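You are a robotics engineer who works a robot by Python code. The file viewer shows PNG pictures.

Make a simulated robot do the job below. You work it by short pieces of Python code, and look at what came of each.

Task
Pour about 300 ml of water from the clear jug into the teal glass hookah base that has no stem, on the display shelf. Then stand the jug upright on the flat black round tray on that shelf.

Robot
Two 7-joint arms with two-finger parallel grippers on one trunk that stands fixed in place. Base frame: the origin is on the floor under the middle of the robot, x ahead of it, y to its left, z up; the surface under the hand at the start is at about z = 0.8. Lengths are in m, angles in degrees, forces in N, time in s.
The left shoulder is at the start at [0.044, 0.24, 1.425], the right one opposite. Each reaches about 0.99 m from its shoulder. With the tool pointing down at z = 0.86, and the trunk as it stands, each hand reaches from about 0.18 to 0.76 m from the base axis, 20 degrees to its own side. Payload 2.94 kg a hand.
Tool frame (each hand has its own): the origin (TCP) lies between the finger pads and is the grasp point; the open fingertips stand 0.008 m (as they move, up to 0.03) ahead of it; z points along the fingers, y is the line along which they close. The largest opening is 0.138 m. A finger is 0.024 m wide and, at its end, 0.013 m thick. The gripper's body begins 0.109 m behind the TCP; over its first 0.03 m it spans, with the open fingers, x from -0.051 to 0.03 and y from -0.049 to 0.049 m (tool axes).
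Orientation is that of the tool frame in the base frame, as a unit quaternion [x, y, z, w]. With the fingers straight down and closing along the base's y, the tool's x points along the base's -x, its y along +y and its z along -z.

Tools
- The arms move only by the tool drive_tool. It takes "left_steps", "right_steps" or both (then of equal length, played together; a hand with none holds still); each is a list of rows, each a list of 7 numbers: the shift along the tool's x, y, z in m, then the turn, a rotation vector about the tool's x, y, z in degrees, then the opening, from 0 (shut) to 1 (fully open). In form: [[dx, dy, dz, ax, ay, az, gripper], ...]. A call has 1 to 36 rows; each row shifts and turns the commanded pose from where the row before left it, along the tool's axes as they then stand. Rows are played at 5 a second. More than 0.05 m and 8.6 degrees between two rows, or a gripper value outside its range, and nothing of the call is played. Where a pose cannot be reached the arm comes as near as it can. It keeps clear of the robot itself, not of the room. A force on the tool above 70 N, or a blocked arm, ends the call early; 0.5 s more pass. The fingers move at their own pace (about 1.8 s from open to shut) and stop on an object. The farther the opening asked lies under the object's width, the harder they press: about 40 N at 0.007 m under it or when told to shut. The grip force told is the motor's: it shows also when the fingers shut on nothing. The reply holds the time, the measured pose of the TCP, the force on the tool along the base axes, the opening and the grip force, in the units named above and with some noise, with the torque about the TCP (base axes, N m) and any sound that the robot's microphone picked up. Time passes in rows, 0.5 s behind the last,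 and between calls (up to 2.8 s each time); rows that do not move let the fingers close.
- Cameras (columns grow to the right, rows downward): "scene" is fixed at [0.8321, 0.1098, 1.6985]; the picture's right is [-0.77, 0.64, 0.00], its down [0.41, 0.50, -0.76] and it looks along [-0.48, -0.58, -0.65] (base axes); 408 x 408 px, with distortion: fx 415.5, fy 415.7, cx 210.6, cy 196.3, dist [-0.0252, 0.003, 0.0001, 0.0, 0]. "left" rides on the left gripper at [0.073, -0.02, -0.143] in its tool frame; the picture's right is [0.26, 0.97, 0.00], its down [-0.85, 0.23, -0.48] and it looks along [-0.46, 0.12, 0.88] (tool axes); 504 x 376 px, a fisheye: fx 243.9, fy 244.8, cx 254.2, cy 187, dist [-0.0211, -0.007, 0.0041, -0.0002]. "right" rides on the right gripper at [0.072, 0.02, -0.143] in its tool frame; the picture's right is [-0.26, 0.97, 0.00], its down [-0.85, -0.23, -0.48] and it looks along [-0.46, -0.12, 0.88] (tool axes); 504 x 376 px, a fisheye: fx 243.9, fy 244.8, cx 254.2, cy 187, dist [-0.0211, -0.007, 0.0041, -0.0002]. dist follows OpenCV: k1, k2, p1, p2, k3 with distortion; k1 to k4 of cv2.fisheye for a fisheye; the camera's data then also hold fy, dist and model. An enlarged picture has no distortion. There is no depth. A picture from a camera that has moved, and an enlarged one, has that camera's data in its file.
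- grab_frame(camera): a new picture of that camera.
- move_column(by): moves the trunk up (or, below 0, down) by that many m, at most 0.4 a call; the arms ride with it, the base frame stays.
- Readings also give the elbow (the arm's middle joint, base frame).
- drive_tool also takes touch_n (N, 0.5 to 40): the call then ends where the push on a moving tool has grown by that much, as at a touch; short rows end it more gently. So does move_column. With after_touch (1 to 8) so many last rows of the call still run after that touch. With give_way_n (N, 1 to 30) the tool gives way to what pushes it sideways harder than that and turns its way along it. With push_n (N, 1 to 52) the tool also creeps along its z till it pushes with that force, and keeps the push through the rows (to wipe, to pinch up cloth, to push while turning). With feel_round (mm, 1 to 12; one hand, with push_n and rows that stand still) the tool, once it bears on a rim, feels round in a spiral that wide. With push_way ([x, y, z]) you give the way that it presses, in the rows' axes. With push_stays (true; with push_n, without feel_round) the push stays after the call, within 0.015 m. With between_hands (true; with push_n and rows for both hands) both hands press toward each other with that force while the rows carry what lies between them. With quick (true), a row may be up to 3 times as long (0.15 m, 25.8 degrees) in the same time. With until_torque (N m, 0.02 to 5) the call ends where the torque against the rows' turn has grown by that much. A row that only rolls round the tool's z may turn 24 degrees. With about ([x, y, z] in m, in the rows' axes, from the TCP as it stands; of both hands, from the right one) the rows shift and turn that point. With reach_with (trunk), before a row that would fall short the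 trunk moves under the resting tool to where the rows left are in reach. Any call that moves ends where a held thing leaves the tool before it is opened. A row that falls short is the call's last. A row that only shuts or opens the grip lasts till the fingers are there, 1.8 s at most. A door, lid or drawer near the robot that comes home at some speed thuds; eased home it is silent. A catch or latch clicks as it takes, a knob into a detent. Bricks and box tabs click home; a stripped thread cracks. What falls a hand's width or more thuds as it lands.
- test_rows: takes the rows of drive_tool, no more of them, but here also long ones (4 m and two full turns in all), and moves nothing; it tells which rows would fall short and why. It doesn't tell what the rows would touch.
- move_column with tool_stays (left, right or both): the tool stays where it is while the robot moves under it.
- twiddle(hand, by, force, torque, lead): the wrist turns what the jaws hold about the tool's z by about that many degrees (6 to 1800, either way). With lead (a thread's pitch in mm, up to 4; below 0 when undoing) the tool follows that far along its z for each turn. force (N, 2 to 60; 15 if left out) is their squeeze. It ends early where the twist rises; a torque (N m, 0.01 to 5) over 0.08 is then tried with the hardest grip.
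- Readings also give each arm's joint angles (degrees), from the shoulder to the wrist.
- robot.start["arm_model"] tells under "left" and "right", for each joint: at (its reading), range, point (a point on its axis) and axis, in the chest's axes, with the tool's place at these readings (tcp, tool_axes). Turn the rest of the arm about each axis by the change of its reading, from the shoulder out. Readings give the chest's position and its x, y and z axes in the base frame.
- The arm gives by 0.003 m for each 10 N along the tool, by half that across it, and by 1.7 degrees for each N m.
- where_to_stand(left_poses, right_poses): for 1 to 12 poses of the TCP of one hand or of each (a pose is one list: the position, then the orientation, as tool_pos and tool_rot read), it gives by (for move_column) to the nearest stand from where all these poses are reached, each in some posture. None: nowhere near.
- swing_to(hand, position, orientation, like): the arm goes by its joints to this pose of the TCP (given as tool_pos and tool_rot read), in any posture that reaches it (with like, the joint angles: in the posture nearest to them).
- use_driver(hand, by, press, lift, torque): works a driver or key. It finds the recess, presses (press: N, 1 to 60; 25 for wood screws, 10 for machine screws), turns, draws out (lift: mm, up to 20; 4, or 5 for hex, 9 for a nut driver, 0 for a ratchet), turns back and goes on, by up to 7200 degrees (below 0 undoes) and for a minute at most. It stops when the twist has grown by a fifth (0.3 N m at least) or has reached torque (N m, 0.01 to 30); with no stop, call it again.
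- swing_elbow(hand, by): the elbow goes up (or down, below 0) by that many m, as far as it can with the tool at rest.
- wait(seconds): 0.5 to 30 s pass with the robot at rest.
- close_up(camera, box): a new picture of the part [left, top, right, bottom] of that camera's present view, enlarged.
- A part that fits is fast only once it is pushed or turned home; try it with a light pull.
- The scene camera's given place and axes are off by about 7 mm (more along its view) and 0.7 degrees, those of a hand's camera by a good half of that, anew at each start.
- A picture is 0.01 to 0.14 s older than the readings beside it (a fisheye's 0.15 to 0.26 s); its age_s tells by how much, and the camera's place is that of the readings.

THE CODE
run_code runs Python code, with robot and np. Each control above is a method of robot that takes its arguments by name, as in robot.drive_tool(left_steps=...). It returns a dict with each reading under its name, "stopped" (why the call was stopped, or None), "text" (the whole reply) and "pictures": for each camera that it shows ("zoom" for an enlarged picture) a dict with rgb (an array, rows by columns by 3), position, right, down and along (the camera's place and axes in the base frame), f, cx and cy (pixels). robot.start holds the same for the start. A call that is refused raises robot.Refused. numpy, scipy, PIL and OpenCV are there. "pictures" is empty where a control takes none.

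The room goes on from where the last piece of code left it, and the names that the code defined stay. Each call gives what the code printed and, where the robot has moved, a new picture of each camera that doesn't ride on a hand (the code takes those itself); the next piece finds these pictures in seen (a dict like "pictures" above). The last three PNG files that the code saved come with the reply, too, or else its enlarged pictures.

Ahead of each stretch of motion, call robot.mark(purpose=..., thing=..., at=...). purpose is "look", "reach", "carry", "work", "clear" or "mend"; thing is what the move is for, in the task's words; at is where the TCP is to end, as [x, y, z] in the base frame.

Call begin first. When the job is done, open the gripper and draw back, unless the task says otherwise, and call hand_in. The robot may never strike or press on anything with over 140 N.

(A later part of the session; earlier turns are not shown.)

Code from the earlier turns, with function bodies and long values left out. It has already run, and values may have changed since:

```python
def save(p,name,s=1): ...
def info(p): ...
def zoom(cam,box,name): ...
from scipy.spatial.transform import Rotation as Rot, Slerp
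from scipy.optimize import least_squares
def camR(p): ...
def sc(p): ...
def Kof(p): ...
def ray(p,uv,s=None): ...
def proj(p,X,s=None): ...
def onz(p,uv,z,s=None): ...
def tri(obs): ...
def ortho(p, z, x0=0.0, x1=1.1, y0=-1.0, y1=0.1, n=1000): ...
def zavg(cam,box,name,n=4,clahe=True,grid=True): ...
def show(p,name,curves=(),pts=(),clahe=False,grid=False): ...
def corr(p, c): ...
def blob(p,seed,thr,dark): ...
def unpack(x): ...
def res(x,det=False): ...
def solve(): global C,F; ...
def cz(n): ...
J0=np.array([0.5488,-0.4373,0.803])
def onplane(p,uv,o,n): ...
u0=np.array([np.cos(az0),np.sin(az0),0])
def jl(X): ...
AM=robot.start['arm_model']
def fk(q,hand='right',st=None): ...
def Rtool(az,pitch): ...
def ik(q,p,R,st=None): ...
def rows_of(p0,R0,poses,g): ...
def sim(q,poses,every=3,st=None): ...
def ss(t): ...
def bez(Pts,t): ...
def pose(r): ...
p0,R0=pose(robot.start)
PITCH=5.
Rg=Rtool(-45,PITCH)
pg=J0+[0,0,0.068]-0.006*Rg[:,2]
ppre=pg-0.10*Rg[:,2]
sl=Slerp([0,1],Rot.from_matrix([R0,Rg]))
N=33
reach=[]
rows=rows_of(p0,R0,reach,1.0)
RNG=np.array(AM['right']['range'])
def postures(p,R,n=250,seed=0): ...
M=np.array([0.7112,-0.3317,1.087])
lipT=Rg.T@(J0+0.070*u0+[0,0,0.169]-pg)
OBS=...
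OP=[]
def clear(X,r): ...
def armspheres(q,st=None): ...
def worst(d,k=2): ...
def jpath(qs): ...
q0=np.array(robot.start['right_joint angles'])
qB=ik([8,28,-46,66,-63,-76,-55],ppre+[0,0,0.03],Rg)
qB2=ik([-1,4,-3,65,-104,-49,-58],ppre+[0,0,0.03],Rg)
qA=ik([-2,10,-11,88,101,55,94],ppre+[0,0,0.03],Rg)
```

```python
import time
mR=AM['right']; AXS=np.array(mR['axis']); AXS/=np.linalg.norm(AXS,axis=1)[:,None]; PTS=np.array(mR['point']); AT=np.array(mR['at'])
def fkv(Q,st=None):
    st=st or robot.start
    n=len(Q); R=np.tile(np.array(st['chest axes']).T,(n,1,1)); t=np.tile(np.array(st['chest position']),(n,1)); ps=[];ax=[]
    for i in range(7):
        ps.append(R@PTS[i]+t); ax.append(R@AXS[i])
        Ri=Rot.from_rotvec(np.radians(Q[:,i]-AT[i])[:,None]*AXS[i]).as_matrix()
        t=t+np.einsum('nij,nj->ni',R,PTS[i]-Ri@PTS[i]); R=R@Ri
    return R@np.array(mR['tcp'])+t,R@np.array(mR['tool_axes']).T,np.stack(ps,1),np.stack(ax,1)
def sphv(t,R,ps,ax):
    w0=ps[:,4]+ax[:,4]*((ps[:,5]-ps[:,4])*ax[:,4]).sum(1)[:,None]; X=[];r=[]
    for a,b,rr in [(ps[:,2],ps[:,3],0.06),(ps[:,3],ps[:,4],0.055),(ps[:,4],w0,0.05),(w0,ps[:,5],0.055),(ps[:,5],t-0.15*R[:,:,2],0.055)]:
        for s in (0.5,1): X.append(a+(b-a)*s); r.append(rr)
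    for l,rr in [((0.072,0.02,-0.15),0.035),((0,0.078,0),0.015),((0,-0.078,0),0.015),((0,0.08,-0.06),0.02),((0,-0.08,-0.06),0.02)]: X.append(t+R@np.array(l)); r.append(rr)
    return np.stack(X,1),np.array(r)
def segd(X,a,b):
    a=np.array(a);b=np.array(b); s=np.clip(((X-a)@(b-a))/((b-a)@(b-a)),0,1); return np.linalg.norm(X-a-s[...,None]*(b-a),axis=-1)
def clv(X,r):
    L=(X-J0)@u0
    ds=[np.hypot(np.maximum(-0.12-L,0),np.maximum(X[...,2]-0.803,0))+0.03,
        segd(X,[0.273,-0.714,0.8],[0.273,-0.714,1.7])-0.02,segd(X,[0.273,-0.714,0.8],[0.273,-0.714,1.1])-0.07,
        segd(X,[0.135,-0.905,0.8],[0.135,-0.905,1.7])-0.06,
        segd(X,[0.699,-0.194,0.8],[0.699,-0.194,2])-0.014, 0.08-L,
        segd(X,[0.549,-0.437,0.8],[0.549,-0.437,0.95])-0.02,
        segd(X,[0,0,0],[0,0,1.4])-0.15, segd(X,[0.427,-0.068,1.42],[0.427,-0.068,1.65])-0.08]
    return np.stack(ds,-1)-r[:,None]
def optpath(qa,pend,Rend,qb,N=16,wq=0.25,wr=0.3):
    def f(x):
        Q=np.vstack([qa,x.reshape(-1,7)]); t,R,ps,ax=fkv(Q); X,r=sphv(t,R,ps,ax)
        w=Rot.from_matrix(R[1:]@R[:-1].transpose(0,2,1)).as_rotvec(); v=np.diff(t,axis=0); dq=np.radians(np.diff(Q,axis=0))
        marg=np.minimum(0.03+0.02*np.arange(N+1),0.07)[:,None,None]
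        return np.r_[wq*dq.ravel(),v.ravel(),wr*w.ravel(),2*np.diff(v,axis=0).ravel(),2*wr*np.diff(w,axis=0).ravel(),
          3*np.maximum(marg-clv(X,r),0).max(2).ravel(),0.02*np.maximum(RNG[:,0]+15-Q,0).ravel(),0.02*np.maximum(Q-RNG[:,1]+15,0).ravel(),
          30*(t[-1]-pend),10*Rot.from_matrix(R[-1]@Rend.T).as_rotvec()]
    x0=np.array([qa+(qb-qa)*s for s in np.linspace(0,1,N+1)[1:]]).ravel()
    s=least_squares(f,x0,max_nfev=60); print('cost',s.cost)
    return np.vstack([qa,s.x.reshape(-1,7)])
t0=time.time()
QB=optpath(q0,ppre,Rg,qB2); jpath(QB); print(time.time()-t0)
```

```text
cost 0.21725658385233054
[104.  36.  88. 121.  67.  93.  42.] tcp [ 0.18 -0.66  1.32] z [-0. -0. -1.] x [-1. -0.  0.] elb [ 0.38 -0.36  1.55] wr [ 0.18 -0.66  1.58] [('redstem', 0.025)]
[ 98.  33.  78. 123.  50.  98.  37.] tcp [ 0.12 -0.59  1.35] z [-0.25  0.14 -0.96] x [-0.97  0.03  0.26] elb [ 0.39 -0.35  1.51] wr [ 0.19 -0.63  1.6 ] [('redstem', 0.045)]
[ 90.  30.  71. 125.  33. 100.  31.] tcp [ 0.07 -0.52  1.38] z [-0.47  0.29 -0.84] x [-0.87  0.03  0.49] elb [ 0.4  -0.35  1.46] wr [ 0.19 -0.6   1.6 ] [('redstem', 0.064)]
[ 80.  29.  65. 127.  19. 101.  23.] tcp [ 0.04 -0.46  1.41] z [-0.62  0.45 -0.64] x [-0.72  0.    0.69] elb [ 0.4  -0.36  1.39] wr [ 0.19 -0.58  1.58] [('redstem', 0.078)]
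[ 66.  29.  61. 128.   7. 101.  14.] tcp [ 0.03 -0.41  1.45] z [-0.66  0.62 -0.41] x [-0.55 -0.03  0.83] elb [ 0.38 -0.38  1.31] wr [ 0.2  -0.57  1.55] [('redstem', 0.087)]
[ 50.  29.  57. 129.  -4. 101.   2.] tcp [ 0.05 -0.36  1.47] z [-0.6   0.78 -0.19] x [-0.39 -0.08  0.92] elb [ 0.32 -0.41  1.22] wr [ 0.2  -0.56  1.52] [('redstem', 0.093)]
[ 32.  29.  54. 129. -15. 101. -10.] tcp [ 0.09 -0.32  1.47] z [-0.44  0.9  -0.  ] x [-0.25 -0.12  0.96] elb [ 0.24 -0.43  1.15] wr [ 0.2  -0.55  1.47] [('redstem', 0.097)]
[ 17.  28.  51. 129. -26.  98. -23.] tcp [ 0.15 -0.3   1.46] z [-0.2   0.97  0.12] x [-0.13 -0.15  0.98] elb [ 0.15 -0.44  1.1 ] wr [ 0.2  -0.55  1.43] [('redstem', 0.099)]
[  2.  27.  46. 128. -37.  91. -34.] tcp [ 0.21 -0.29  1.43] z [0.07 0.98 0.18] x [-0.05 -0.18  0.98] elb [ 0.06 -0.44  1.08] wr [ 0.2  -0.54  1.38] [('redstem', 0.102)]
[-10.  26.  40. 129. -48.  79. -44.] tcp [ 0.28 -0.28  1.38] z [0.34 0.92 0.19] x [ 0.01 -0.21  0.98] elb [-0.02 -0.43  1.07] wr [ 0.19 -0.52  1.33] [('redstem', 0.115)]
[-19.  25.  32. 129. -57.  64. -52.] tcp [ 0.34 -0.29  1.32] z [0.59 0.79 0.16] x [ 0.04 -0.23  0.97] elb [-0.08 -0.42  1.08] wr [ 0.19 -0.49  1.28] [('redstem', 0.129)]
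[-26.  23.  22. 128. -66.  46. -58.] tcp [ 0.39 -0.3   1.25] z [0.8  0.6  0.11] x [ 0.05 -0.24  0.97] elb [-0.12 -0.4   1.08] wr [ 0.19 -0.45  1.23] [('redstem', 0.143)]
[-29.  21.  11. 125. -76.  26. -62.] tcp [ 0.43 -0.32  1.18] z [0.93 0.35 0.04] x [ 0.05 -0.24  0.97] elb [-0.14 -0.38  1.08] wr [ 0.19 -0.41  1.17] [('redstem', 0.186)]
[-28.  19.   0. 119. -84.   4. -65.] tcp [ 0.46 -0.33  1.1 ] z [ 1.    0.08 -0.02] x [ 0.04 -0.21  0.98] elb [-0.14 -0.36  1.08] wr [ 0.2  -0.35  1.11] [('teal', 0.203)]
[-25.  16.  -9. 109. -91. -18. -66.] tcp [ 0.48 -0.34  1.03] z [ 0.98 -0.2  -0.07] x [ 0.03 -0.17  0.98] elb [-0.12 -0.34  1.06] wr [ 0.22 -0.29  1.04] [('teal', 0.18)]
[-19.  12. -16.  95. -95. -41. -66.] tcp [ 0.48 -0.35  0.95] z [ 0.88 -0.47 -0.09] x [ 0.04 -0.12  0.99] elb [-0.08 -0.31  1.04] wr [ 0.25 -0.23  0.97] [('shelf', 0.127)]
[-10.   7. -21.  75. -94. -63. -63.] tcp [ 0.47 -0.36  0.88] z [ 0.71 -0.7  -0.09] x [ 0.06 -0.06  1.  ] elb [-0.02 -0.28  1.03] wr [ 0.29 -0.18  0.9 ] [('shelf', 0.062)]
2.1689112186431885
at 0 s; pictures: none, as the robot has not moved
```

```python
def optpath(qa,pend,Rend,way,N=16,wq=0.12,wr=0.3):
    def f(x):
        Q=np.vstack([qa,x.reshape(-1,7)]); t,R,ps,ax=fkv(Q); X,r=sphv(t,R,ps,ax)
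        w=Rot.from_matrix(R[1:]@R[:-1].transpose(0,2,1)).as_rotvec(); v=np.diff(t,axis=0); dq=np.radians(np.diff(Q,axis=0))
        marg=np.minimum(0.03+0.02*np.arange(N+1),0.07)[:,None,None]
        return np.r_[wq*dq.ravel(),v.ravel(),wr*w.ravel(),2*np.diff(v,axis=0).ravel(),2*wr*np.diff(w,axis=0).ravel(),
          3*np.maximum(marg-clv(X,r),0).max(2).ravel(),0.02*np.maximum(RNG[:,0]+10-Q,0).ravel(),0.02*np.maximum(Q-RNG[:,1]+10,0).ravel(),
          30*(t[-1]-pend),10*Rot.from_matrix(R[-1]@Rend.T).as_rotvec()]
    W=np.vstack([qa]+way); x0=np.array([[np.interp(s,np.linspace(0,1,len(W)),W[:,j]) for j in range(7)] for s in np.linspace(0,1,N+1)[1:]]).ravel()
    s=least_squares(f,x0,max_nfev=80); Q=np.vstack([qa,s.x.reshape(-1,7)]); t,R,_,_=fkv(Q)
    print('cost %.3f len %.2f rot %.0f'%(s.cost,np.linalg.norm(np.diff(t,axis=0),axis=1).sum(),np.degrees(Rot.from_matrix(R[1:]@R[:-1].transpose(0,2,1)).magnitude().sum())),Q[-1].round(0))
    return s.cost,Q
cands=[]
for way in ([qB2],[[30,10,60,100,60,10,20],qB2],[[20,20,40,110,0,60,0],qB2],[[20,0,80,70,0,0,0],qB2],[[40,40,10,125,-100,100,30],qB2]):
    cands.append(optpath(q0,ppre,Rg,[np.array(w,float) for w in way]))
cands.sort(key=lambda c:c[0]); jpath(cands[0][1])
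```

```text
cost 0.132 len 1.15 rot 243 [ -9.   8. -22.  75. -93. -64. -63.]
cost 0.132 len 1.15 rot 243 [ -9.   8. -22.  75. -93. -64. -63.]
cost 0.132 len 1.15 rot 243 [ -9.   8. -22.  75. -93. -64. -63.]
cost 0.132 len 1.15 rot 243 [ -9.   8. -22.  75. -93. -64. -63.]
cost 0.132 len 1.15 rot 243 [ -9.   8. -22.  75. -93. -64. -63.]
[104.  36.  88. 121.  67.  93.  42.] tcp [ 0.18 -0.66  1.32] z [-0. -0. -1.] x [-1. -0.  0.] elb [ 0.38 -0.36  1.55] wr [ 0.18 -0.66  1.58] [('redstem', 0.025)]
[101.  34.  79. 123.  50. 100.  40.] tcp [ 0.13 -0.59  1.35] z [-0.16  0.17 -0.97] x [-0.98  0.07  0.17] elb [ 0.39 -0.35  1.53] wr [ 0.17 -0.63  1.6 ] [('redstem', 0.05)]
[ 97.  33.  73. 126.  34. 104.  36.] tcp [ 0.09 -0.52  1.37] z [-0.28  0.35 -0.89] x [-0.93  0.12  0.34] elb [ 0.39 -0.35  1.5 ] wr [ 0.16 -0.61  1.6 ] [('redstem', 0.077)]
[ 91.  34.  68. 128.  19. 105.  30.] tcp [ 0.05 -0.45  1.4 ] z [-0.36  0.52 -0.77] x [-0.85  0.15  0.5 ] elb [ 0.4  -0.36  1.47] wr [ 0.14 -0.58  1.6 ] [('redstem', 0.104)]
[ 80.  35.  65. 131.   6. 106.  21.] tcp [ 0.03 -0.39  1.42] z [-0.38  0.69 -0.62] x [-0.75  0.16  0.64] elb [ 0.39 -0.4   1.41] wr [ 0.13 -0.56  1.58] [('redstem', 0.129)]
[ 61.  39.  63. 133.  -4. 106.   6.] tcp [ 0.03 -0.34  1.44] z [-0.33  0.83 -0.46] x [-0.64  0.16  0.75] elb [ 0.34 -0.45  1.31] wr [ 0.11 -0.55  1.56] [('redstem', 0.145)]
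[ 35.  41.  63. 134. -13. 106. -14.] tcp [ 0.05 -0.31  1.44] z [-0.2   0.93 -0.32] x [-0.53  0.17  0.83] elb [ 0.24 -0.49  1.2 ] wr [ 0.11 -0.55  1.52] [('redstem', 0.119)]
[ 12.  38.  64. 134. -24. 105. -32.] tcp [ 0.1  -0.3   1.42] z [-0.02  0.98 -0.21] x [-0.42  0.18  0.89] elb [ 0.11 -0.5   1.13] wr [ 0.1  -0.55  1.48] [('redstem', 0.118)]
[ -6.  33.  62. 134. -36. 102. -48.] tcp [ 0.15 -0.3   1.39] z [ 0.19  0.97 -0.14] x [-0.31  0.19  0.93] elb [-0.   -0.47  1.1 ] wr [ 0.1  -0.55  1.42] [('redstem', 0.116)]
[-21.  27.  55. 134. -48.  92. -61.] tcp [ 0.2  -0.3   1.34] z [ 0.42  0.9  -0.1 ] x [-0.2   0.2   0.96] elb [-0.1  -0.44  1.09] wr [ 0.1  -0.53  1.37] [('redstem', 0.132)]
[-32.  23.  46. 134. -58.  76. -71.] tcp [ 0.26 -0.31  1.29] z [ 0.63  0.77 -0.08] x [-0.1   0.18  0.98] elb [-0.17 -0.4   1.11] wr [ 0.09 -0.51  1.31] [('redstem', 0.162)]
[-39.  19.  33. 134. -68.  57. -76.] tcp [ 0.31 -0.32  1.23] z [ 0.81  0.58 -0.08] x [-0.01  0.16  0.99] elb [-0.21 -0.37  1.12] wr [ 0.1  -0.47  1.25] [('redstem', 0.17)]
[-42.  17.  19. 132. -78.  34. -79.] tcp [ 0.35 -0.33  1.16] z [ 0.94  0.34 -0.09] x [0.06 0.12 0.99] elb [-0.22 -0.34  1.12] wr [ 0.11 -0.42  1.19] [('redstem', 0.207)]
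[-40.  15.   4. 126. -87.  10. -79.] tcp [ 0.39 -0.34  1.09] z [ 0.99  0.06 -0.11] x [0.1  0.07 0.99] elb [-0.21 -0.33  1.11] wr [ 0.13 -0.36  1.12] [('redstem', 0.217)]
[-34.  14.  -8. 114. -94. -16. -76.] tcp [ 0.42 -0.35  1.02] z [ 0.97 -0.22 -0.11] x [0.11 0.01 0.99] elb [-0.17 -0.32  1.08] wr [ 0.17 -0.29  1.05] [('shelf', 0.209)]
[-23.  11. -16.  98. -96. -41. -71.] tcp [ 0.45 -0.36  0.95] z [ 0.87 -0.48 -0.1 ] x [ 0.09 -0.03  1.  ] elb [-0.11 -0.31  1.05] wr [ 0.22 -0.23  0.98] [('shelf', 0.136)]
[ -9.   8. -22.  75. -93. -64. -63.] tcp [ 0.47 -0.36  0.88] z [ 0.7  -0.7  -0.09] x [ 0.06 -0.06  1.  ] elb [-0.01 -0.29  1.03] wr [ 0.29 -0.18  0.9 ] [('shelf', 0.062)]
at 0 s; pictures: none, as the robot has not moved
```

```python
def optpath(qa,pend,Rend,way,N=20,wq=0.05,wr=0.3):
    def f(x):
        Q=np.vstack([qa,x.reshape(-1,7)]); t,R,ps,ax=fkv(Q); X,r=sphv(t,R,ps,ax)
        w=Rot.from_matrix(R[1:]@R[:-1].transpose(0,2,1)).as_rotvec(); v=np.diff(t,axis=0); dq=np.radians(np.diff(Q,axis=0))
        marg=np.minimum(0.03+0.015*np.arange(N+1),0.07)[:,None,None]
        selfd=np.min([np.linalg.norm(t-(ps[:,1]+(ps[:,3]-ps[:,1])*s),axis=1) for s in (0,.5,1)],0)
        return np.r_[wq*dq.ravel(),v.ravel(),wr*w.ravel(),2*np.diff(v,axis=0).ravel(),2*wr*np.diff(w,axis=0).ravel(),3*np.maximum(0.3-selfd,0),
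          3*np.maximum(marg-clv(X,r),0).max(2).ravel(),0.02*np.maximum(RNG[:,0]+10-Q,0).ravel(),0.02*np.maximum(Q-RNG[:,1]+10,0).ravel(),
          30*(t[-1]-pend),10*Rot.from_matrix(R[-1]@Rend.T).as_rotvec()]
    W=np.vstack([qa]+way); x0=np.array([[np.interp(s,np.linspace(0,1,len(W)),W[:,j]) for j in range(7)] for s in np.linspace(0,1,N+1)[1:]]).ravel()
    s=least_squares(f,x0,max_nfev=80); Q=np.vstack([qa,s.x.reshape(-1,7)]); t,R,_,_=fkv(Q)
    print('cost %.4f len %.2f rot %.0f'%(s.cost,np.linalg.norm(np.diff(t,axis=0),axis=1).sum(),np.degrees(Rot.from_matrix(R[1:]@R[:-1].transpose(0,2,1)).magnitude().sum())),Q[-1].round(0))
    return s.cost,Q
cands=[]
for way in ([[30,10,60,100,60,10,20],qB2],[[20,0,80,70,0,0,0],qB2],[[30,10,40,120,110,80,60],[-30,10,0,110,90,0,90],[-30,10,0,110,-90,0,-70],qB2]):
    cands.append(optpath(q0,ppre,Rg,[np.array(w,float) for w in way]))
cb=[c for c in cands if c[1][-1,5]<0]; cb.sort(key=lambda c:c[0]); QB=cb[0][1]; jpath(QB)
```

```text
cost 0.1133 len 0.79 rot 349 [ -9.   9. -23.  75. -92. -65. -63.]
cost 0.1226 len 0.84 rot 344 [ -9.   9. -23.  75. -92. -65. -63.]
cost 0.1133 len 0.80 rot 349 [ -9.   9. -23.  75. -92. -65. -63.]
[104.  36.  88. 121.  67.  93.  42.] tcp [ 0.18 -0.66  1.32] z [-0. -0. -1.] x [-1. -0.  0.] elb [ 0.38 -0.36  1.55] wr [ 0.18 -0.66  1.58] [('redstem', 0.025)]
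[ 94.  25.  81. 125.  58.  94.  36.] tcp [ 0.16 -0.61  1.33] z [-0.29 -0.01 -0.96] x [-0.95 -0.1   0.29] elb [ 0.41 -0.31  1.47] wr [ 0.24 -0.61  1.57] [('redstem', 0.033)]
[ 84.  16.  75. 126.  49.  96.  32.] tcp [ 0.15 -0.57  1.33] z [-0.56 -0.   -0.83] x [-0.81 -0.19  0.55] elb [ 0.42 -0.27  1.39] wr [ 0.29 -0.57  1.55] [('redstem', 0.056)]
[ 74.   9.  70. 124.  41.  97.  29.] tcp [ 0.14 -0.55  1.34] z [-0.79  0.   -0.62] x [-0.59 -0.28  0.75] elb [ 0.41 -0.25  1.32] wr [ 0.35 -0.55  1.5 ] [('redstem', 0.069)]
[ 66.   3.  68. 121.  32.  96.  26.] tcp [ 0.14 -0.53  1.34] z [-0.94  0.   -0.35] x [-0.32 -0.37  0.87] elb [ 0.38 -0.22  1.25] wr [ 0.38 -0.53  1.43] [('redstem', 0.083)]
[ 58.  -2.  66. 117.  25.  96.  24.] tcp [ 0.15 -0.52  1.35] z [-1.    0.   -0.05] x [-0.04 -0.45  0.89] elb [ 0.35 -0.21  1.2 ] wr [ 0.41 -0.52  1.36] [('hand1', 0.094)]
[ 50.  -6.  66. 112.  16.  95.  21.] tcp [ 0.16 -0.51  1.35] z [-0.97  0.01  0.25] x [ 0.21 -0.53  0.82] elb [ 0.32 -0.2   1.16] wr [ 0.41 -0.52  1.29] [('hand1', 0.103)]
[ 42.  -7.  64. 106.   9.  97.  16.] tcp [ 0.19 -0.51  1.35] z [-0.86  0.05  0.51] x [ 0.38 -0.6   0.7 ] elb [ 0.28 -0.2   1.12] wr [ 0.41 -0.52  1.22] [('redstem', 0.113)]
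[ 28.  -4.  54. 100.   4. 101.   2.] tcp [ 0.22 -0.5   1.34] z [-0.68  0.11  0.72] x [ 0.47 -0.68  0.56] elb [ 0.22 -0.23  1.07] wr [ 0.39 -0.53  1.15] [('redstem', 0.107)]
[ 14.   2.  40.  96.   1. 103. -16.] tcp [ 0.25 -0.48  1.32] z [-0.47  0.2   0.86] x [ 0.49 -0.76  0.44] elb [ 0.13 -0.27  1.04] wr [ 0.37 -0.53  1.1 ] [('redstem', 0.091)]
[  4.   4.  33.  94.  -6. 101. -30.] tcp [ 0.28 -0.46  1.3 ] z [-0.22  0.28  0.93] x [ 0.44 -0.83  0.35] elb [ 0.08 -0.29  1.03] wr [ 0.33 -0.53  1.06] [('redstem', 0.08)]
[ -3.   5.  29.  93. -13.  95. -41.] tcp [ 0.3  -0.43  1.27] z [0.05 0.36 0.93] x [ 0.35 -0.88  0.32] elb [ 0.02 -0.3   1.03] wr [ 0.29 -0.52  1.03] [('redstem', 0.077)]
[-10.   6.  27.  95. -21.  87. -50.] tcp [ 0.33 -0.42  1.24] z [0.31 0.41 0.86] x [ 0.25 -0.91  0.34] elb [-0.02 -0.3   1.03] wr [ 0.25 -0.52  1.02] [('redstem', 0.083)]
[-16.   5.  26.  98. -29.  77. -56.] tcp [ 0.35 -0.41  1.2 ] z [0.56 0.43 0.71] x [ 0.15 -0.9   0.42] elb [-0.06 -0.3   1.03] wr [ 0.21 -0.51  1.02] [('redstem', 0.085)]
[-22.   5.  24. 103. -38.  64. -61.] tcp [ 0.38 -0.4   1.17] z [0.76 0.39 0.52] x [ 0.08 -0.85  0.52] elb [-0.1  -0.29  1.04] wr [ 0.18 -0.5   1.04] [('redstem', 0.095)]
[-27.   4.  20. 108. -47.  48. -65.] tcp [ 0.4  -0.39  1.13] z [0.91 0.28 0.3 ] x [ 0.03 -0.77  0.63] elb [-0.13 -0.28  1.05] wr [ 0.16 -0.46  1.05] [('redstem', 0.118)]
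[-31.   4.  14. 113. -56.  29. -69.] tcp [ 0.42 -0.39  1.09] z [0.99 0.12 0.09] x [ 0.01 -0.67  0.74] elb [-0.15 -0.27  1.06] wr [ 0.16 -0.42  1.06] [('redstem', 0.151)]
[-31.   4.   5. 114. -67.   8. -72.] tcp [ 0.44 -0.38  1.04] z [ 0.99 -0.08 -0.07] x [ 0.01 -0.55  0.84] elb [-0.15 -0.27  1.06] wr [ 0.18 -0.36  1.06] [('shelf', 0.181)]
[-28.   9.  -5. 108. -87. -17. -61.] tcp [ 0.45 -0.38  0.99] z [ 0.94 -0.3  -0.15] x [ 0.01 -0.4   0.92] elb [-0.14 -0.3   1.06] wr [ 0.21 -0.3   1.03] [('shelf', 0.146)]
[-20.   9. -15.  95. -91. -41. -64.] tcp [ 0.46 -0.37  0.94] z [ 0.84 -0.52 -0.15] x [ 0.03 -0.23  0.97] elb [-0.09 -0.3   1.04] wr [ 0.25 -0.24  0.98] [('shelf', 0.105)]
[ -9.   9. -23.  75. -92. -65. -63.] tcp [ 0.47 -0.36  0.88] z [ 0.7  -0.7  -0.09] x [ 0.06 -0.06  1.  ] elb [-0.01 -0.29  1.03] wr [ 0.29 -0.18  0.9 ] [('shelf', 0.062)]
at 0 s; pictures: none, as the robot has not moved
```

```python
FL=np.diag([-1.,-1,1])
def Rt(az,pitch): return Rtool(az,pitch)@FL
PITCH=3.
Rg=Rt(-45,PITCH); pg=J0+[0,0,0.068]-0.006*Rg[:,2]; ppre=pg-0.13*Rg[:,2]+[0,0,0.03]
qB3=qB2+[0,0,0,0,0,0,180]
cands=[]
for way in ([[30,10,60,100,60,10,20],qB3],[[20,0,80,70,0,0,50],qB3],[[30,10,40,120,110,80,0],[-30,10,0,110,90,0,-80],[-30,10,0,110,-90,0,110],qB3]):
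    cands.append(optpath(q0,ppre,Rg,[np.array(w,float) for w in way],wq=0.07))
cb=[c for c in cands if c[1][-1,5]<0]; cb.sort(key=lambda c:c[0]); QB=cb[0][1]; jpath(QB)
```

```text
cost 0.1844 len 0.98 rot 309 [-11.  11. -29.  81. -90. -71. 114.]
cost 0.1167 len 0.87 rot 318 [-11.  11. -29.  81. -91. -71. 114.]
cost 0.0930 len 0.68 rot 307 [-11.  11. -29.  81. -90. -71. 114.]
[104.  36.  88. 121.  67.  93.  42.] tcp [ 0.18 -0.66  1.32] z [-0. -0. -1.] x [-1. -0.  0.] elb [ 0.38 -0.36  1.55] wr [ 0.18 -0.66  1.58] [('redstem', 0.025)]
[ 88.  23.  79. 128.  66.  96.  38.] tcp [ 0.17 -0.62  1.32] z [-0.27 -0.1  -0.96] x [-0.96 -0.02  0.28] elb [ 0.41 -0.31  1.43] wr [ 0.24 -0.59  1.56] [('redstem', 0.043)]
[ 72.  12.  68. 134.  62.  99.  37.] tcp [ 0.16 -0.59  1.31] z [-0.52 -0.21 -0.83] x [-0.85 -0.02  0.53] elb [ 0.4  -0.27  1.31] wr [ 0.3  -0.53  1.53] [('redstem', 0.052)]
[ 57.   4.  56. 134.  58. 102.  39.] tcp [ 0.16 -0.56  1.31] z [-0.72 -0.3  -0.63] x [-0.66  0.01  0.75] elb [ 0.36 -0.24  1.21] wr [ 0.35 -0.48  1.47] [('redstem', 0.063)]
[ 42.  -0.  44. 131.  54. 104.  41.] tcp [ 0.17 -0.55  1.3 ] z [-0.85 -0.38 -0.37] x [-0.42  0.05  0.91] elb [ 0.29 -0.24  1.13] wr [ 0.39 -0.45  1.4 ] [('redstem', 0.074)]
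[ 29.  -1.  33. 126.  50. 105.  42.] tcp [ 0.19 -0.54  1.3 ] z [-0.89 -0.45 -0.08] x [-0.14  0.11  0.98] elb [ 0.23 -0.24  1.08] wr [ 0.42 -0.43  1.32] [('redstem', 0.076)]
[ 17.   1.  24. 120.  47. 105.  41.] tcp [ 0.21 -0.54  1.29] z [-0.85 -0.49  0.22] x [0.14 0.19 0.97] elb [ 0.16 -0.26  1.05] wr [ 0.43 -0.42  1.23] [('redstem', 0.074)]
[  7.   4.  16. 115.  45. 104.  40.] tcp [ 0.23 -0.54  1.28] z [-0.71 -0.5   0.49] x [0.4  0.28 0.87] elb [ 0.1  -0.29  1.03] wr [ 0.41 -0.41  1.15] [('redstem', 0.076)]
[ -1.   6.  12. 111.  41.  98.  40.] tcp [ 0.25 -0.53  1.26] z [-0.51 -0.49  0.71] x [0.62 0.36 0.69] elb [ 0.04 -0.3   1.03] wr [ 0.38 -0.41  1.08] [('redstem', 0.083)]
[ -8.   7.   9. 108.  37.  90.  40.] tcp [ 0.27 -0.53  1.25] z [-0.25 -0.45  0.86] x [0.77 0.44 0.46] elb [-0.   -0.3   1.03] wr [ 0.33 -0.42  1.03] [('redstem', 0.091)]
[-15.   7.   9. 108.  32.  80.  41.] tcp [ 0.29 -0.53  1.24] z [ 0.03 -0.39  0.92] x [0.84 0.5  0.18] elb [-0.05 -0.3   1.03] wr [ 0.28 -0.43  1.  ] [('redstem', 0.082)]
[-21.   6.  10. 109.  25.  68.  42.] tcp [ 0.31 -0.52  1.22] z [ 0.32 -0.33  0.89] x [ 0.83  0.54 -0.1 ] elb [-0.09 -0.29  1.04] wr [ 0.23 -0.44  0.99] [('redstem', 0.079)]
[-26.   5.  12. 112.  18.  54.  45.] tcp [ 0.33 -0.52  1.2 ] z [ 0.56 -0.26  0.78] x [ 0.75  0.56 -0.36] elb [-0.12 -0.28  1.05] wr [ 0.18 -0.45  1.  ] [('redstem', 0.079)]
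[-30.   4.  14. 115.   8.  39.  49.] tcp [ 0.35 -0.51  1.18] z [ 0.76 -0.21  0.61] x [ 0.61  0.54 -0.58] elb [-0.15 -0.27  1.06] wr [ 0.15 -0.45  1.03] [('redstem', 0.082)]
[-32.   4.  14. 119.  -5.  25.  55.] tcp [ 0.37 -0.5   1.16] z [ 0.9  -0.18  0.41] x [ 0.44  0.51 -0.74] elb [-0.16 -0.27  1.07] wr [ 0.14 -0.45  1.06] [('redstem', 0.089)]
[-33.   3.  13. 122. -22.  12.  65.] tcp [ 0.39 -0.48  1.13] z [ 0.96 -0.2   0.2 ] x [ 0.27  0.46 -0.85] elb [-0.16 -0.26  1.07] wr [ 0.14 -0.43  1.08] [('redstem', 0.103)]
[-33.   3.   9. 121. -45.   1.  80.] tcp [ 0.41 -0.46  1.1 ] z [ 0.97 -0.26  0.03] x [ 0.13  0.4  -0.91] elb [-0.16 -0.26  1.07] wr [ 0.16 -0.4   1.1 ] [('redstem', 0.126)]
[-31.   5.   3. 118. -68. -12.  96.] tcp [ 0.42 -0.44  1.06] z [ 0.93 -0.35 -0.08] x [ 0.04  0.33 -0.94] elb [-0.15 -0.27  1.06] wr [ 0.18 -0.34  1.08] [('redstem', 0.159)]
[-28.  10.  -8. 111. -83. -31. 106.] tcp [ 0.44 -0.41  1.02] z [ 0.87 -0.47 -0.12] x [-0.    0.24 -0.97] elb [-0.14 -0.3   1.06] wr [ 0.21 -0.28  1.05] [('shelf', 0.181)]
[-21.  12. -19.  99. -89. -51. 110.] tcp [ 0.44 -0.37  0.96] z [ 0.8 -0.6 -0.1] x [-0.02  0.14 -0.99] elb [-0.09 -0.31  1.04] wr [ 0.24 -0.22  0.99] [('shelf', 0.137)]
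[-11.  11. -29.  81. -90. -71. 114.] tcp [ 0.45 -0.34  0.91] z [ 0.71 -0.71 -0.05] x [-0.04  0.04 -1.  ] elb [-0.03 -0.3   1.03] wr [ 0.27 -0.16  0.92] [('shelf', 0.091)]
at 0 s; pictures: none, as the robot has not moved
```

```python
def opt2(qa,pend,Rend,q1,qb,N=10,M2=10,wq=0.05,wr=0.22):
    def build(x):
        x=x.reshape(-1,7); Q1=x[:-1]; return np.vstack([qa,Q1,[Q1[-1]+(x[-1]-Q1[-1])*s for s in np.linspace(0,1,M2+1)[1:]]])
    def f(x):
        Q=build(x); t,R,ps,ax=fkv(Q); X,r=sphv(t,R,ps,ax)
        w=Rot.from_matrix(R[1:]@R[:-1].transpose(0,2,1)).as_rotvec(); v=np.diff(t,axis=0); dq=np.radians(np.diff(Q,axis=0)); vw=np.diff(ps[:,5],axis=0)
        marg=np.minimum(0.03+0.015*np.arange(len(Q)),0.08)[:,None,None]
        selfd=np.min([np.linalg.norm(t-(ps[:,1]+(ps[:,3]-ps[:,1])*s),axis=1) for s in (0,.5,1)],0)
        return np.r_[wq*dq.ravel(),v.ravel(),vw.ravel(),wr*w.ravel(),2*np.diff(v[:N],axis=0).ravel(),2*wr*np.diff(w[:N],axis=0).ravel(),3*np.maximum(0.3-selfd,0),
          3*np.maximum(marg-clv(X,r),0).max(2).ravel(),0.02*np.maximum(RNG[:,0]+10-Q,0).ravel(),0.02*np.maximum(Q-RNG[:,1]+10,0).ravel(),
          30*(t[-1]-pend),10*Rot.from_matrix(R[-1]@Rend.T).as_rotvec()]
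    x0=np.vstack([[qa+(q1-qa)*s for s in np.linspace(0,1,N+1)[1:]],qb]).ravel()
    s=least_squares(f,x0,max_nfev=150); Q=build(s.x); t,R,_,_=fkv(Q)
    ro=np.degrees(Rot.from_matrix(R[1:]@R[:-1].transpose(0,2,1)).magnitude())
    print('cost %.4f len %.2f rot %.0f+%.0f'%(s.cost,np.linalg.norm(np.diff(t,axis=0),axis=1).sum(),ro[:N].sum(),ro[N:].sum()),Q[-1].round(0))
    return s.cost,Q
cands=[opt2(q0,ppre,Rg,np.array(q1,float),np.array([-11,11,-29,81,-90,-71,114.])) for q1 in ([-30,10,0,110,90,20,-80],[-20,10,10,110,90,60,0],[-20,10,10,110,40,20,40])]
cands.sort(key=lambda c:c[0]); QB=cands[0][1]; jpath(QB)
```

```text
cost 0.1180 len 1.07 rot 202+146 [-10.  13. -32.  81. -88. -73. 114.]
cost 0.1180 len 1.07 rot 202+146 [-10.  13. -32.  81. -88. -73. 114.]
cost 0.1187 len 0.94 rot 229+106 [-10.  12. -31.  81. -89. -72. 114.]
[104.  36.  88. 121.  67.  93.  42.] tcp [ 0.18 -0.66  1.32] z [-0. -0. -1.] x [-1. -0.  0.] elb [ 0.38 -0.36  1.55] wr [ 0.18 -0.66  1.58] [('redstem', 0.025)]
[ 86.  24.  79. 128.  67.  94.  40.] tcp [ 0.15 -0.64  1.32] z [-0.32 -0.14 -0.94] x [-0.95  0.03  0.32] elb [ 0.41 -0.32  1.42] wr [ 0.24 -0.6   1.56] [('redstem', 0.039)]
[ 68.  16.  68. 132.  65.  95.  41.] tcp [ 0.13 -0.62  1.32] z [-0.61 -0.25 -0.76] x [-0.79  0.1   0.6 ] elb [ 0.39 -0.3   1.29] wr [ 0.28 -0.56  1.52] [('redstem', 0.064)]
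[ 50.  10.  56. 134.  60.  96.  42.] tcp [ 0.12 -0.6   1.33] z [-0.81 -0.33 -0.48] x [-0.56  0.18  0.81] elb [ 0.34 -0.29  1.18] wr [ 0.32 -0.52  1.46] [('redstem', 0.07)]
[ 34.   6.  44. 134.  55.  96.  43.] tcp [ 0.11 -0.58  1.35] z [-0.91 -0.38 -0.16] x [-0.27  0.28  0.92] elb [ 0.26 -0.29  1.1 ] wr [ 0.35 -0.48  1.39] [('redstem', 0.076)]
[ 19.   6.  32. 134.  49.  95.  44.] tcp [ 0.12 -0.56  1.36] z [-0.89 -0.41  0.19] x [0.02 0.38 0.92] elb [ 0.17 -0.29  1.05] wr [ 0.35 -0.45  1.32] [('redstem', 0.087)]
[  5.   7.  20. 133.  43.  92.  43.] tcp [ 0.15 -0.53  1.38] z [-0.76 -0.41  0.51] x [0.28 0.49 0.82] elb [ 0.09 -0.3   1.03] wr [ 0.34 -0.43  1.25] [('redstem', 0.107)]
[ -6.   9.  12. 132.  37.  86.  42.] tcp [ 0.18 -0.5   1.38] z [-0.53 -0.37  0.76] x [0.5  0.59 0.63] elb [ 0.01 -0.31  1.03] wr [ 0.32 -0.41  1.19] [('redstem', 0.124)]
[-15.   9.   6. 131.  30.  77.  43.] tcp [ 0.22 -0.47  1.38] z [-0.23 -0.3   0.93] x [0.63 0.68 0.37] elb [-0.05 -0.31  1.03] wr [ 0.28 -0.39  1.14] [('redstem', 0.157)]
[-22.   9.   2. 132.  23.  65.  45.] tcp [ 0.26 -0.43  1.37] z [ 0.1  -0.19  0.98] x [0.67 0.74 0.08] elb [-0.1  -0.3   1.04] wr [ 0.24 -0.38  1.12] [('redstem', 0.202)]
[-28.   8.   0. 134.  13.  49.  49.] tcp [ 0.31 -0.39  1.35] z [ 0.42 -0.06  0.91] x [ 0.6   0.76 -0.23] elb [-0.14 -0.29  1.06] wr [ 0.2  -0.37  1.12] [('hand1', 0.218)]
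[-26.   8.  -3. 129.   3.  36.  56.] tcp [ 0.39 -0.35  1.3 ] z [0.66 0.06 0.75] x [ 0.43  0.79 -0.44] elb [-0.13 -0.29  1.05] wr [ 0.22 -0.36  1.1 ] [('hand1', 0.223)]
[-24.   9.  -6. 124.  -7.  24.  62.] tcp [ 0.45 -0.31  1.22] z [0.83 0.15 0.53] x [ 0.24  0.77 -0.59] elb [-0.11 -0.3   1.05] wr [ 0.23 -0.34  1.09] [('teal', 0.192)]
[-23.   9.  -9. 118. -17.  12.  69.] tcp [ 0.49 -0.28  1.14] z [0.94 0.19 0.27] x [ 0.06  0.72 -0.69] elb [-0.1  -0.3   1.05] wr [ 0.25 -0.33  1.07] [('teal', 0.143)]
[-21.  10. -12. 113. -27.  -0.  75.] tcp [ 0.51 -0.26  1.05] z [0.99 0.16 0.01] x [-0.1   0.66 -0.74] elb [-0.09 -0.3   1.04] wr [ 0.26 -0.3   1.05] [('teal', 0.131)]
[-19.  10. -16. 108. -37. -12.  82.] tcp [ 0.52 -0.26  0.98] z [ 0.98  0.07 -0.21] x [-0.21  0.6  -0.77] elb [-0.08 -0.3   1.04] wr [ 0.27 -0.28  1.03] [('shelf', 0.114)]
[-17.  11. -19. 102. -47. -24.  88.] tcp [ 0.52 -0.28  0.92] z [ 0.93 -0.08 -0.36] x [-0.27  0.53 -0.8 ] elb [-0.07 -0.31  1.04] wr [ 0.28 -0.26  1.01] [('shelf', 0.066)]
[-15.  11. -22.  97. -57. -37.  94.] tcp [ 0.5  -0.3   0.88] z [ 0.87 -0.26 -0.43] x [-0.28  0.45 -0.85] elb [-0.05 -0.31  1.03] wr [ 0.28 -0.23  0.99] [('shelf', 0.042)]
[-13.  12. -25.  92. -67. -49. 101.] tcp [ 0.49 -0.32  0.87] z [ 0.8  -0.45 -0.39] x [-0.25  0.34 -0.91] elb [-0.04 -0.31  1.03] wr [ 0.28 -0.2   0.97] [('shelf', 0.041)]
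[-11.  12. -28.  86. -78. -61. 107.] tcp [ 0.47 -0.34  0.88] z [ 0.75 -0.61 -0.26] x [-0.16  0.2  -0.97] elb [-0.03 -0.31  1.03] wr [ 0.28 -0.18  0.95] [('shelf', 0.06)]
[-10.  13. -32.  81. -88. -73. 114.] tcp [ 0.45 -0.34  0.91] z [ 0.71 -0.71 -0.05] x [-0.04  0.04 -1.  ] elb [-0.02 -0.32  1.03] wr [ 0.27 -0.16  0.92] [('shelf', 0.092)]
at 0 s; pictures: none, as the robot has not moved
```

```python
lipT=Rg.T@(J0+0.070*u0+[0,0,0.169]-pg); print(lipT)
def pourpose(az,tilt,back=0.01,up=0.02):
    R=Rt(az,PITCH+tilt); a=np.radians(az)
    return M+[-back*np.cos(a),-back*np.sin(a),up]-R@lipT,R
tail=[(pg,Rg),(pg+[0,0,0.12],Rt(-30,PITCH+10)),pourpose(-10,52),pourpose(-10,82)]
paths={}
for wq in (0.04,0.07,0.12):
    c,Q=optpath(q0,ppre,Rg,[np.array(w,float) for w in [[30,10,40,120,110,80,0],[-30,10,0,110,90,0,-80],[-30,10,0,110,-90,0,110],qB3]],wq=wq)
    paths[wq]=Q
    t,R,_,_=fkv(Q); ps_=[(t[i],Rot.from_matrix(R[i]).as_matrix()) for i in range(1,len(Q))]
    print(wq,robot.test_rows(right_steps=rows_of(p0,R0,ps_+tail,1.0))['text'])
```

```text
[-0.1045  0.      0.0706]
cost 0.0880 len 0.68 rot 305 [-11.  11. -29.  81. -90. -71. 114.]
24 rows, max step 0.1720 m 46.32 deg
0.04 right hand would fall short: row 6, 17, 18, 19, 20, 21, 22, 23, 24 (row 6: the arm would meet the robot's body; short by 0.012 m and 11.0 degrees; another posture of the arm reaches the last pose; with reach_with the robot looks for a place from which the rows are in reach)
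cost 0.0930 len 0.68 rot 307 [-11.  11. -29.  81. -90. -71. 114.]
24 rows, max step 0.1720 m 46.32 deg
0.07 right hand would fall short: row 6, 17, 18, 19, 20, 21, 22, 23, 24 (row 6: the arm would meet the robot's body; short by 0.01 m and 9.0 degrees; another posture of the arm reaches the last pose; with reach_with the robot looks for a place from which the rows are in reach)
cost 0.1886 len 0.70 rot 320 [-11.  11. -28.  81. -91. -70. 114.]
24 rows, max step 0.1720 m 46.32 deg
0.12 right hand would fall short: row 5, 23, 24 (row 5: the arm would meet the robot's body; short by 0.017 m and 10.0 degrees; another posture of the arm reaches the last pose; with reach_with the robot looks for a place from which the rows are in reach)
at 0 s; pictures: scene
```

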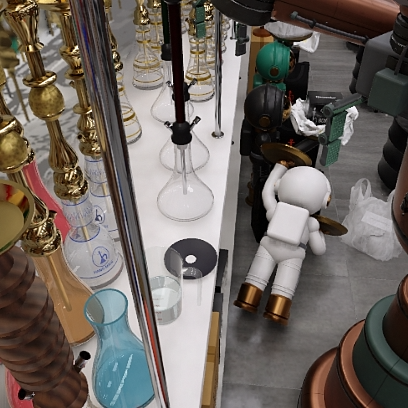

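```python
def optsw(qa,pend,Rend,way,M2=12,wq=0.03,wr=0.15,verbose=True):
    def build(x):
        W=np.vstack([qa,x.reshape(-1,7)]); return np.vstack([qa]+[[a+(b-a)*s for s in np.linspace(0,1,M2+1)[1:]] for a,b in zip(W,W[1:])])
    def f(x):
        Q=build(x); t,R,ps,ax=fkv(Q); X,r=sphv(t,R,ps,ax)
        w=Rot.from_matrix(R[1:]@R[:-1].transpose(0,2,1)).as_rotvec(); v=np.diff(t,axis=0); dq=np.radians(np.diff(Q,axis=0)); vw=np.diff(ps[:,5],axis=0)
        marg=np.minimum(0.03+0.015*np.arange(len(Q)),0.08)[:,None,None]
        selfd=np.min([np.linalg.norm(t-(ps[:,1]+(ps[:,3]-ps[:,1])*s),axis=1) for s in (0,.5,1)],0)
        tube=[]
        for k in range(len(way)):
            tt=t[k*M2:(k+1)*M2+1]; tube+=[np.maximum(segd(tt,tt[0],tt[-1])-0.15,0),np.maximum(min(tt[0,2],tt[-1,2])-0.025-tt[:,2],0)]
        return np.r_[wq*dq.ravel(),v.ravel(),0.5*vw.ravel(),wr*w.ravel(),3*np.maximum(0.28-selfd,0),3*np.concatenate(tube),
          3*np.maximum(marg-clv(X,r),0).max(2).ravel(),0.02*np.maximum(RNG[:,0]+8-Q,0).ravel(),0.02*np.maximum(Q-RNG[:,1]+8,0).ravel(),
          30*(t[-1]-pend),10*Rot.from_matrix(R[-1]@Rend.T).as_rotvec()]
    s=least_squares(f,np.array(way,float).ravel(),max_nfev=200); Q=build(s.x); t,R,_,_=fkv(Q)
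    ro=np.degrees(Rot.from_matrix(R[1:]@R[:-1].transpose(0,2,1)).magnitude())
    if verbose: print('cost %.4f len %.2f rot %.0f'%(s.cost,np.linalg.norm(np.diff(t,axis=0),axis=1).sum(),ro.sum()),s.x.round(0))
    return s.cost,Q
qb=[-11,11,-29,81,-90,-71,114.]
rs=np.random.RandomState(1)
cands=[optsw(q0,ppre,Rg,[q1,qb]) for q1 in [[-30,10,0,110,90,20,-80],[-20,10,10,110,90,60,0],[-20,10,10,110,40,20,40],[-30,10,60,60,0,10,60],[-30,10,0,110,140,60,100]]+[RNG[:,0]+rs.rand(7)*(RNG[:,1]-RNG[:,0]) for i in range(6)]]
cands.sort(key=lambda c:c[0]); QB=cands[0][1]; jpath(QB)
print('camera on top')
qbt=[-11,11,-29,81,-90,-71,-63.]
c2=[optsw(q0,ppre,Rg@FL,[q1,qbt]) for q1 in [[-30,10,0,110,90,20,-80],[-20,10,10,110,90,60,0],[-20,10,10,110,40,20,40],[-30,10,60,60,0,10,60],[-30,10,0,110,140,60,100]]]
```

```text
cost 0.1089 len 1.33 rot 361 [-38.  29.   4. 140.  42.  96.  22. -11.  10. -28.  81. -91. -70. 114.]
cost 0.1093 len 1.33 rot 361 [-38.  27.   4. 140.  41.  94.  22. -11.  10. -28.  81. -91. -70. 114.]
cost 0.1093 len 1.33 rot 361 [-38.  27.   4. 140.  41.  94.  22. -11.  10. -28.  81. -91. -70. 114.]
cost 0.1091 len 1.33 rot 361 [-38.  28.   4. 140.  41.  95.  22. -11.  10. -28.  81. -91. -70. 114.]
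cost 0.1089 len 1.33 rot 362 [-38.  29.   4. 140.  42.  96.  22. -11.  10. -28.  81. -91. -70. 114.]
cost 0.1157 len 1.73 rot 396 [ -25.    3.   63.  138. -133.  -42.  111.   -4.   21.  -44.   82.  -76.  -84.  115.]
cost 0.1094 len 1.33 rot 360 [-38.  26.   4. 140.  40.  93.  21. -11.  10. -28.  81. -91. -70. 114.]
cost 0.1157 len 1.73 rot 396 [ -25.    3.   63.  138. -133.  -42.  111.   -4.   21.  -44.   82.  -76.  -84.  115.]
cost 0.4914 len 1.48 rot 497 [   4.   -6.  117.  145.  124.  -98.  165.   23.   37.  -90.   87.  -37. -114.  134.]
cost 0.1094 len 1.33 rot 360 [-38.  26.   4. 140.  40.  93.  21. -11.  10. -28.  81. -91. -70. 114.]
cost 0.1038 len 1.47 rot 353 [-47.  52.  32. 140.  49. 108.  -6. -11.  10. -27.  81. -92. -69. 114.]
[104.  36.  88. 121.  67.  93.  42.] tcp [ 0.18 -0.66  1.32] z [-0. -0. -1.] x [-1. -0.  0.] elb [ 0.38 -0.36  1.55] wr [ 0.18 -0.66  1.58] [('redstem', 0.025)]
[ 91.  37.  83. 122.  66.  94.  38.] tcp [ 0.11 -0.67  1.32] z [-0.21 -0.02 -0.98] x [-0.97  0.07  0.21] elb [ 0.38 -0.39  1.47] wr [ 0.17 -0.66  1.57] [('redstem', 0.041)]
[ 79.  39.  78. 124.  64.  96.  34.] tcp [ 0.05 -0.66  1.33] z [-0.42 -0.03 -0.91] x [-0.9   0.13  0.41] elb [ 0.37 -0.42  1.4 ] wr [ 0.16 -0.65  1.57] [('redstem', 0.053)]
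[ 66.  40.  74. 125.  63.  97.  30.] tcp [-0.   -0.65  1.36] z [-0.61 -0.03 -0.79] x [-0.78  0.19  0.59] elb [ 0.35 -0.45  1.34] wr [ 0.15 -0.64  1.57] [('redstem', 0.06)]
[ 54.  41.  69. 127.  61.  98.  26.] tcp [-0.04 -0.64  1.4 ] z [-0.77 -0.01 -0.64] x [-0.63  0.24  0.74] elb [ 0.31 -0.47  1.28] wr [ 0.16 -0.63  1.56] [('redstem', 0.062)]
[ 41.  43.  64. 129.  60.  99.  22.] tcp [-0.06 -0.62  1.44] z [-0.89  0.01 -0.46] x [-0.44  0.28  0.85] elb [ 0.26 -0.5   1.23] wr [ 0.17 -0.62  1.55] [('redstem', 0.061)]
[ 29.  44.  60. 130.  58. 100.  18.] tcp [-0.06 -0.6   1.47] z [-0.97  0.04 -0.25] x [-0.23  0.31  0.92] elb [ 0.2  -0.51  1.19] wr [ 0.19 -0.61  1.54] [('redstem', 0.059)]
[ 16.  45.  55. 132.  57. 102.  14.] tcp [-0.05 -0.58  1.51] z [-1.    0.08 -0.04] x [-0.01  0.32  0.95] elb [ 0.13 -0.53  1.17] wr [ 0.2  -0.6   1.51] [('redstem', 0.059)]
[  4.  47.  51. 133.  55. 103.  10.] tcp [-0.04 -0.56  1.53] z [-0.98  0.11  0.19] x [0.21 0.31 0.93] elb [ 0.06 -0.54  1.16] wr [ 0.21 -0.59  1.48] [('redstem', 0.062)]
[ -9.  48.  46. 135.  54. 104.   6.] tcp [-0.02 -0.54  1.54] z [-0.91  0.13  0.4 ] x [0.42 0.29 0.86] elb [-0.01 -0.54  1.17] wr [ 0.22 -0.58  1.44] [('redstem', 0.069)]
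[-22.  49.  41. 137.  52. 105.   2.] tcp [ 0.01 -0.53  1.54] z [-0.79  0.15  0.59] x [0.61 0.26 0.75] elb [-0.08 -0.54  1.18] wr [ 0.21 -0.57  1.39] [('redstem', 0.079)]
[-34.  51.  37. 138.  50. 107.  -2.] tcp [ 0.03 -0.52  1.54] z [-0.63  0.16  0.76] x [0.77 0.21 0.6 ] elb [-0.14 -0.54  1.22] wr [ 0.19 -0.56  1.34] [('redstem', 0.095)]
[-47.  52.  32. 140.  49. 108.  -6.] tcp [ 0.05 -0.51  1.53] z [-0.44  0.16  0.88] x [0.89 0.15 0.42] elb [-0.19 -0.53  1.26] wr [ 0.16 -0.55  1.3 ] [('redstem', 0.12)]
[-44.  49.  27. 135.  37.  93.   4.] tcp [ 0.12 -0.48  1.5 ] z [-0.17  0.34  0.93] x [0.97 0.2  0.11] elb [-0.19 -0.52  1.23] wr [ 0.16 -0.56  1.27] [('redstem', 0.112)]
[-41.  45.  22. 130.  26.  78.  14.] tcp [ 0.2  -0.45  1.46] z [0.13 0.45 0.88] x [ 0.95  0.18 -0.24] elb [-0.18 -0.5   1.21] wr [ 0.17 -0.56  1.23] [('redstem', 0.107)]
[-38.  42.  17. 125.  14.  63.  24.] tcp [ 0.28 -0.43  1.39] z [0.43 0.5  0.75] x [ 0.82  0.13 -0.56] elb [-0.18 -0.49  1.18] wr [ 0.17 -0.56  1.19] [('redstem', 0.087)]
[-35.  38.  12. 120.   2.  49.  34.] tcp [ 0.36 -0.42  1.3 ] z [0.69 0.47 0.55] x [ 0.59  0.08 -0.81] elb [-0.17 -0.47  1.15] wr [ 0.18 -0.54  1.15] [('redstem', 0.082)]
[-32.  35.   7. 115. -10.  34.  44.] tcp [ 0.42 -0.42  1.19] z [0.87 0.39 0.3 ] x [ 0.31  0.05 -0.95] elb [-0.15 -0.45  1.13] wr [ 0.19 -0.52  1.12] [('redstem', 0.095)]
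[-29.  31.   2. 111. -21.  19.  54.] tcp [ 0.45 -0.42  1.09] z [0.96 0.26 0.05] x [ 0.03  0.05 -1.  ] elb [-0.14 -0.43  1.11] wr [ 0.21 -0.49  1.08] [('redstem', 0.12)]
[-26.  27.  -3. 106. -33.   4.  64.] tcp [ 0.47 -0.42  1.  ] z [ 0.98  0.1  -0.18] x [-0.18  0.08 -0.98] elb [-0.12 -0.41  1.09] wr [ 0.22 -0.45  1.04] [('shelf', 0.13)]
[-23.  24.  -8. 101. -45. -10.  74.] tcp [ 0.48 -0.42  0.92] z [ 0.94 -0.09 -0.33] x [-0.32  0.12 -0.94] elb [-0.11 -0.39  1.07] wr [ 0.24 -0.4   1.01] [('shelf', 0.099)]
[-20.  20. -13.  96. -57. -25.  84.] tcp [ 0.48 -0.42  0.88] z [ 0.87 -0.28 -0.4 ] x [-0.37  0.15 -0.92] elb [-0.09 -0.37  1.06] wr [ 0.25 -0.35  0.98] [('shelf', 0.058)]
[-17.  17. -17.  91. -68. -40.  94.] tcp [ 0.47 -0.41  0.86] z [ 0.81 -0.46 -0.37] x [-0.34  0.15 -0.93] elb [-0.07 -0.35  1.05] wr [ 0.26 -0.29  0.96] [('shelf', 0.041)]
[-14.  13. -22.  86. -80. -55. 104.] tcp [ 0.46 -0.38  0.87] z [ 0.75 -0.61 -0.25] x [-0.23  0.11 -0.97] elb [-0.05 -0.32  1.04] wr [ 0.27 -0.23  0.94] [('shelf', 0.051)]
[-11.  10. -27.  81. -92. -69. 114.] tcp [ 0.45 -0.34  0.91] z [ 0.71 -0.71 -0.05] x [-0.04  0.04 -1.  ] elb [-0.03 -0.3   1.03] wr [ 0.27 -0.16  0.92] [('shelf', 0.092)]
camera on top
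cost 0.1102 len 1.38 rot 390 [-36.  43.   6. 139.  45. 105. -84. -11.  10. -27.  81. -92. -69. -66.]
cost 0.1102 len 1.38 rot 390 [-36.  43.   6. 139.  45. 105. -84. -11.  10. -27.  81. -92. -69. -66.]
cost 0.1102 len 1.38 rot 390 [-36.  43.   6. 139.  45. 105. -84. -11.  10. -27.  81. -92. -69. -66.]
cost 0.1248 len 1.72 rot 482 [ -37.    1.   66.  139. -138.  -39.  160.    0.   25.  -52.   82.  -70.  -90.  -63.]
cost 0.1102 len 1.38 rot 390 [-36.  43.   6. 139.  45. 105. -84. -11.  10. -27.  81. -92. -69. -66.]
at 0 s; pictures: none, as the robot has not moved
```

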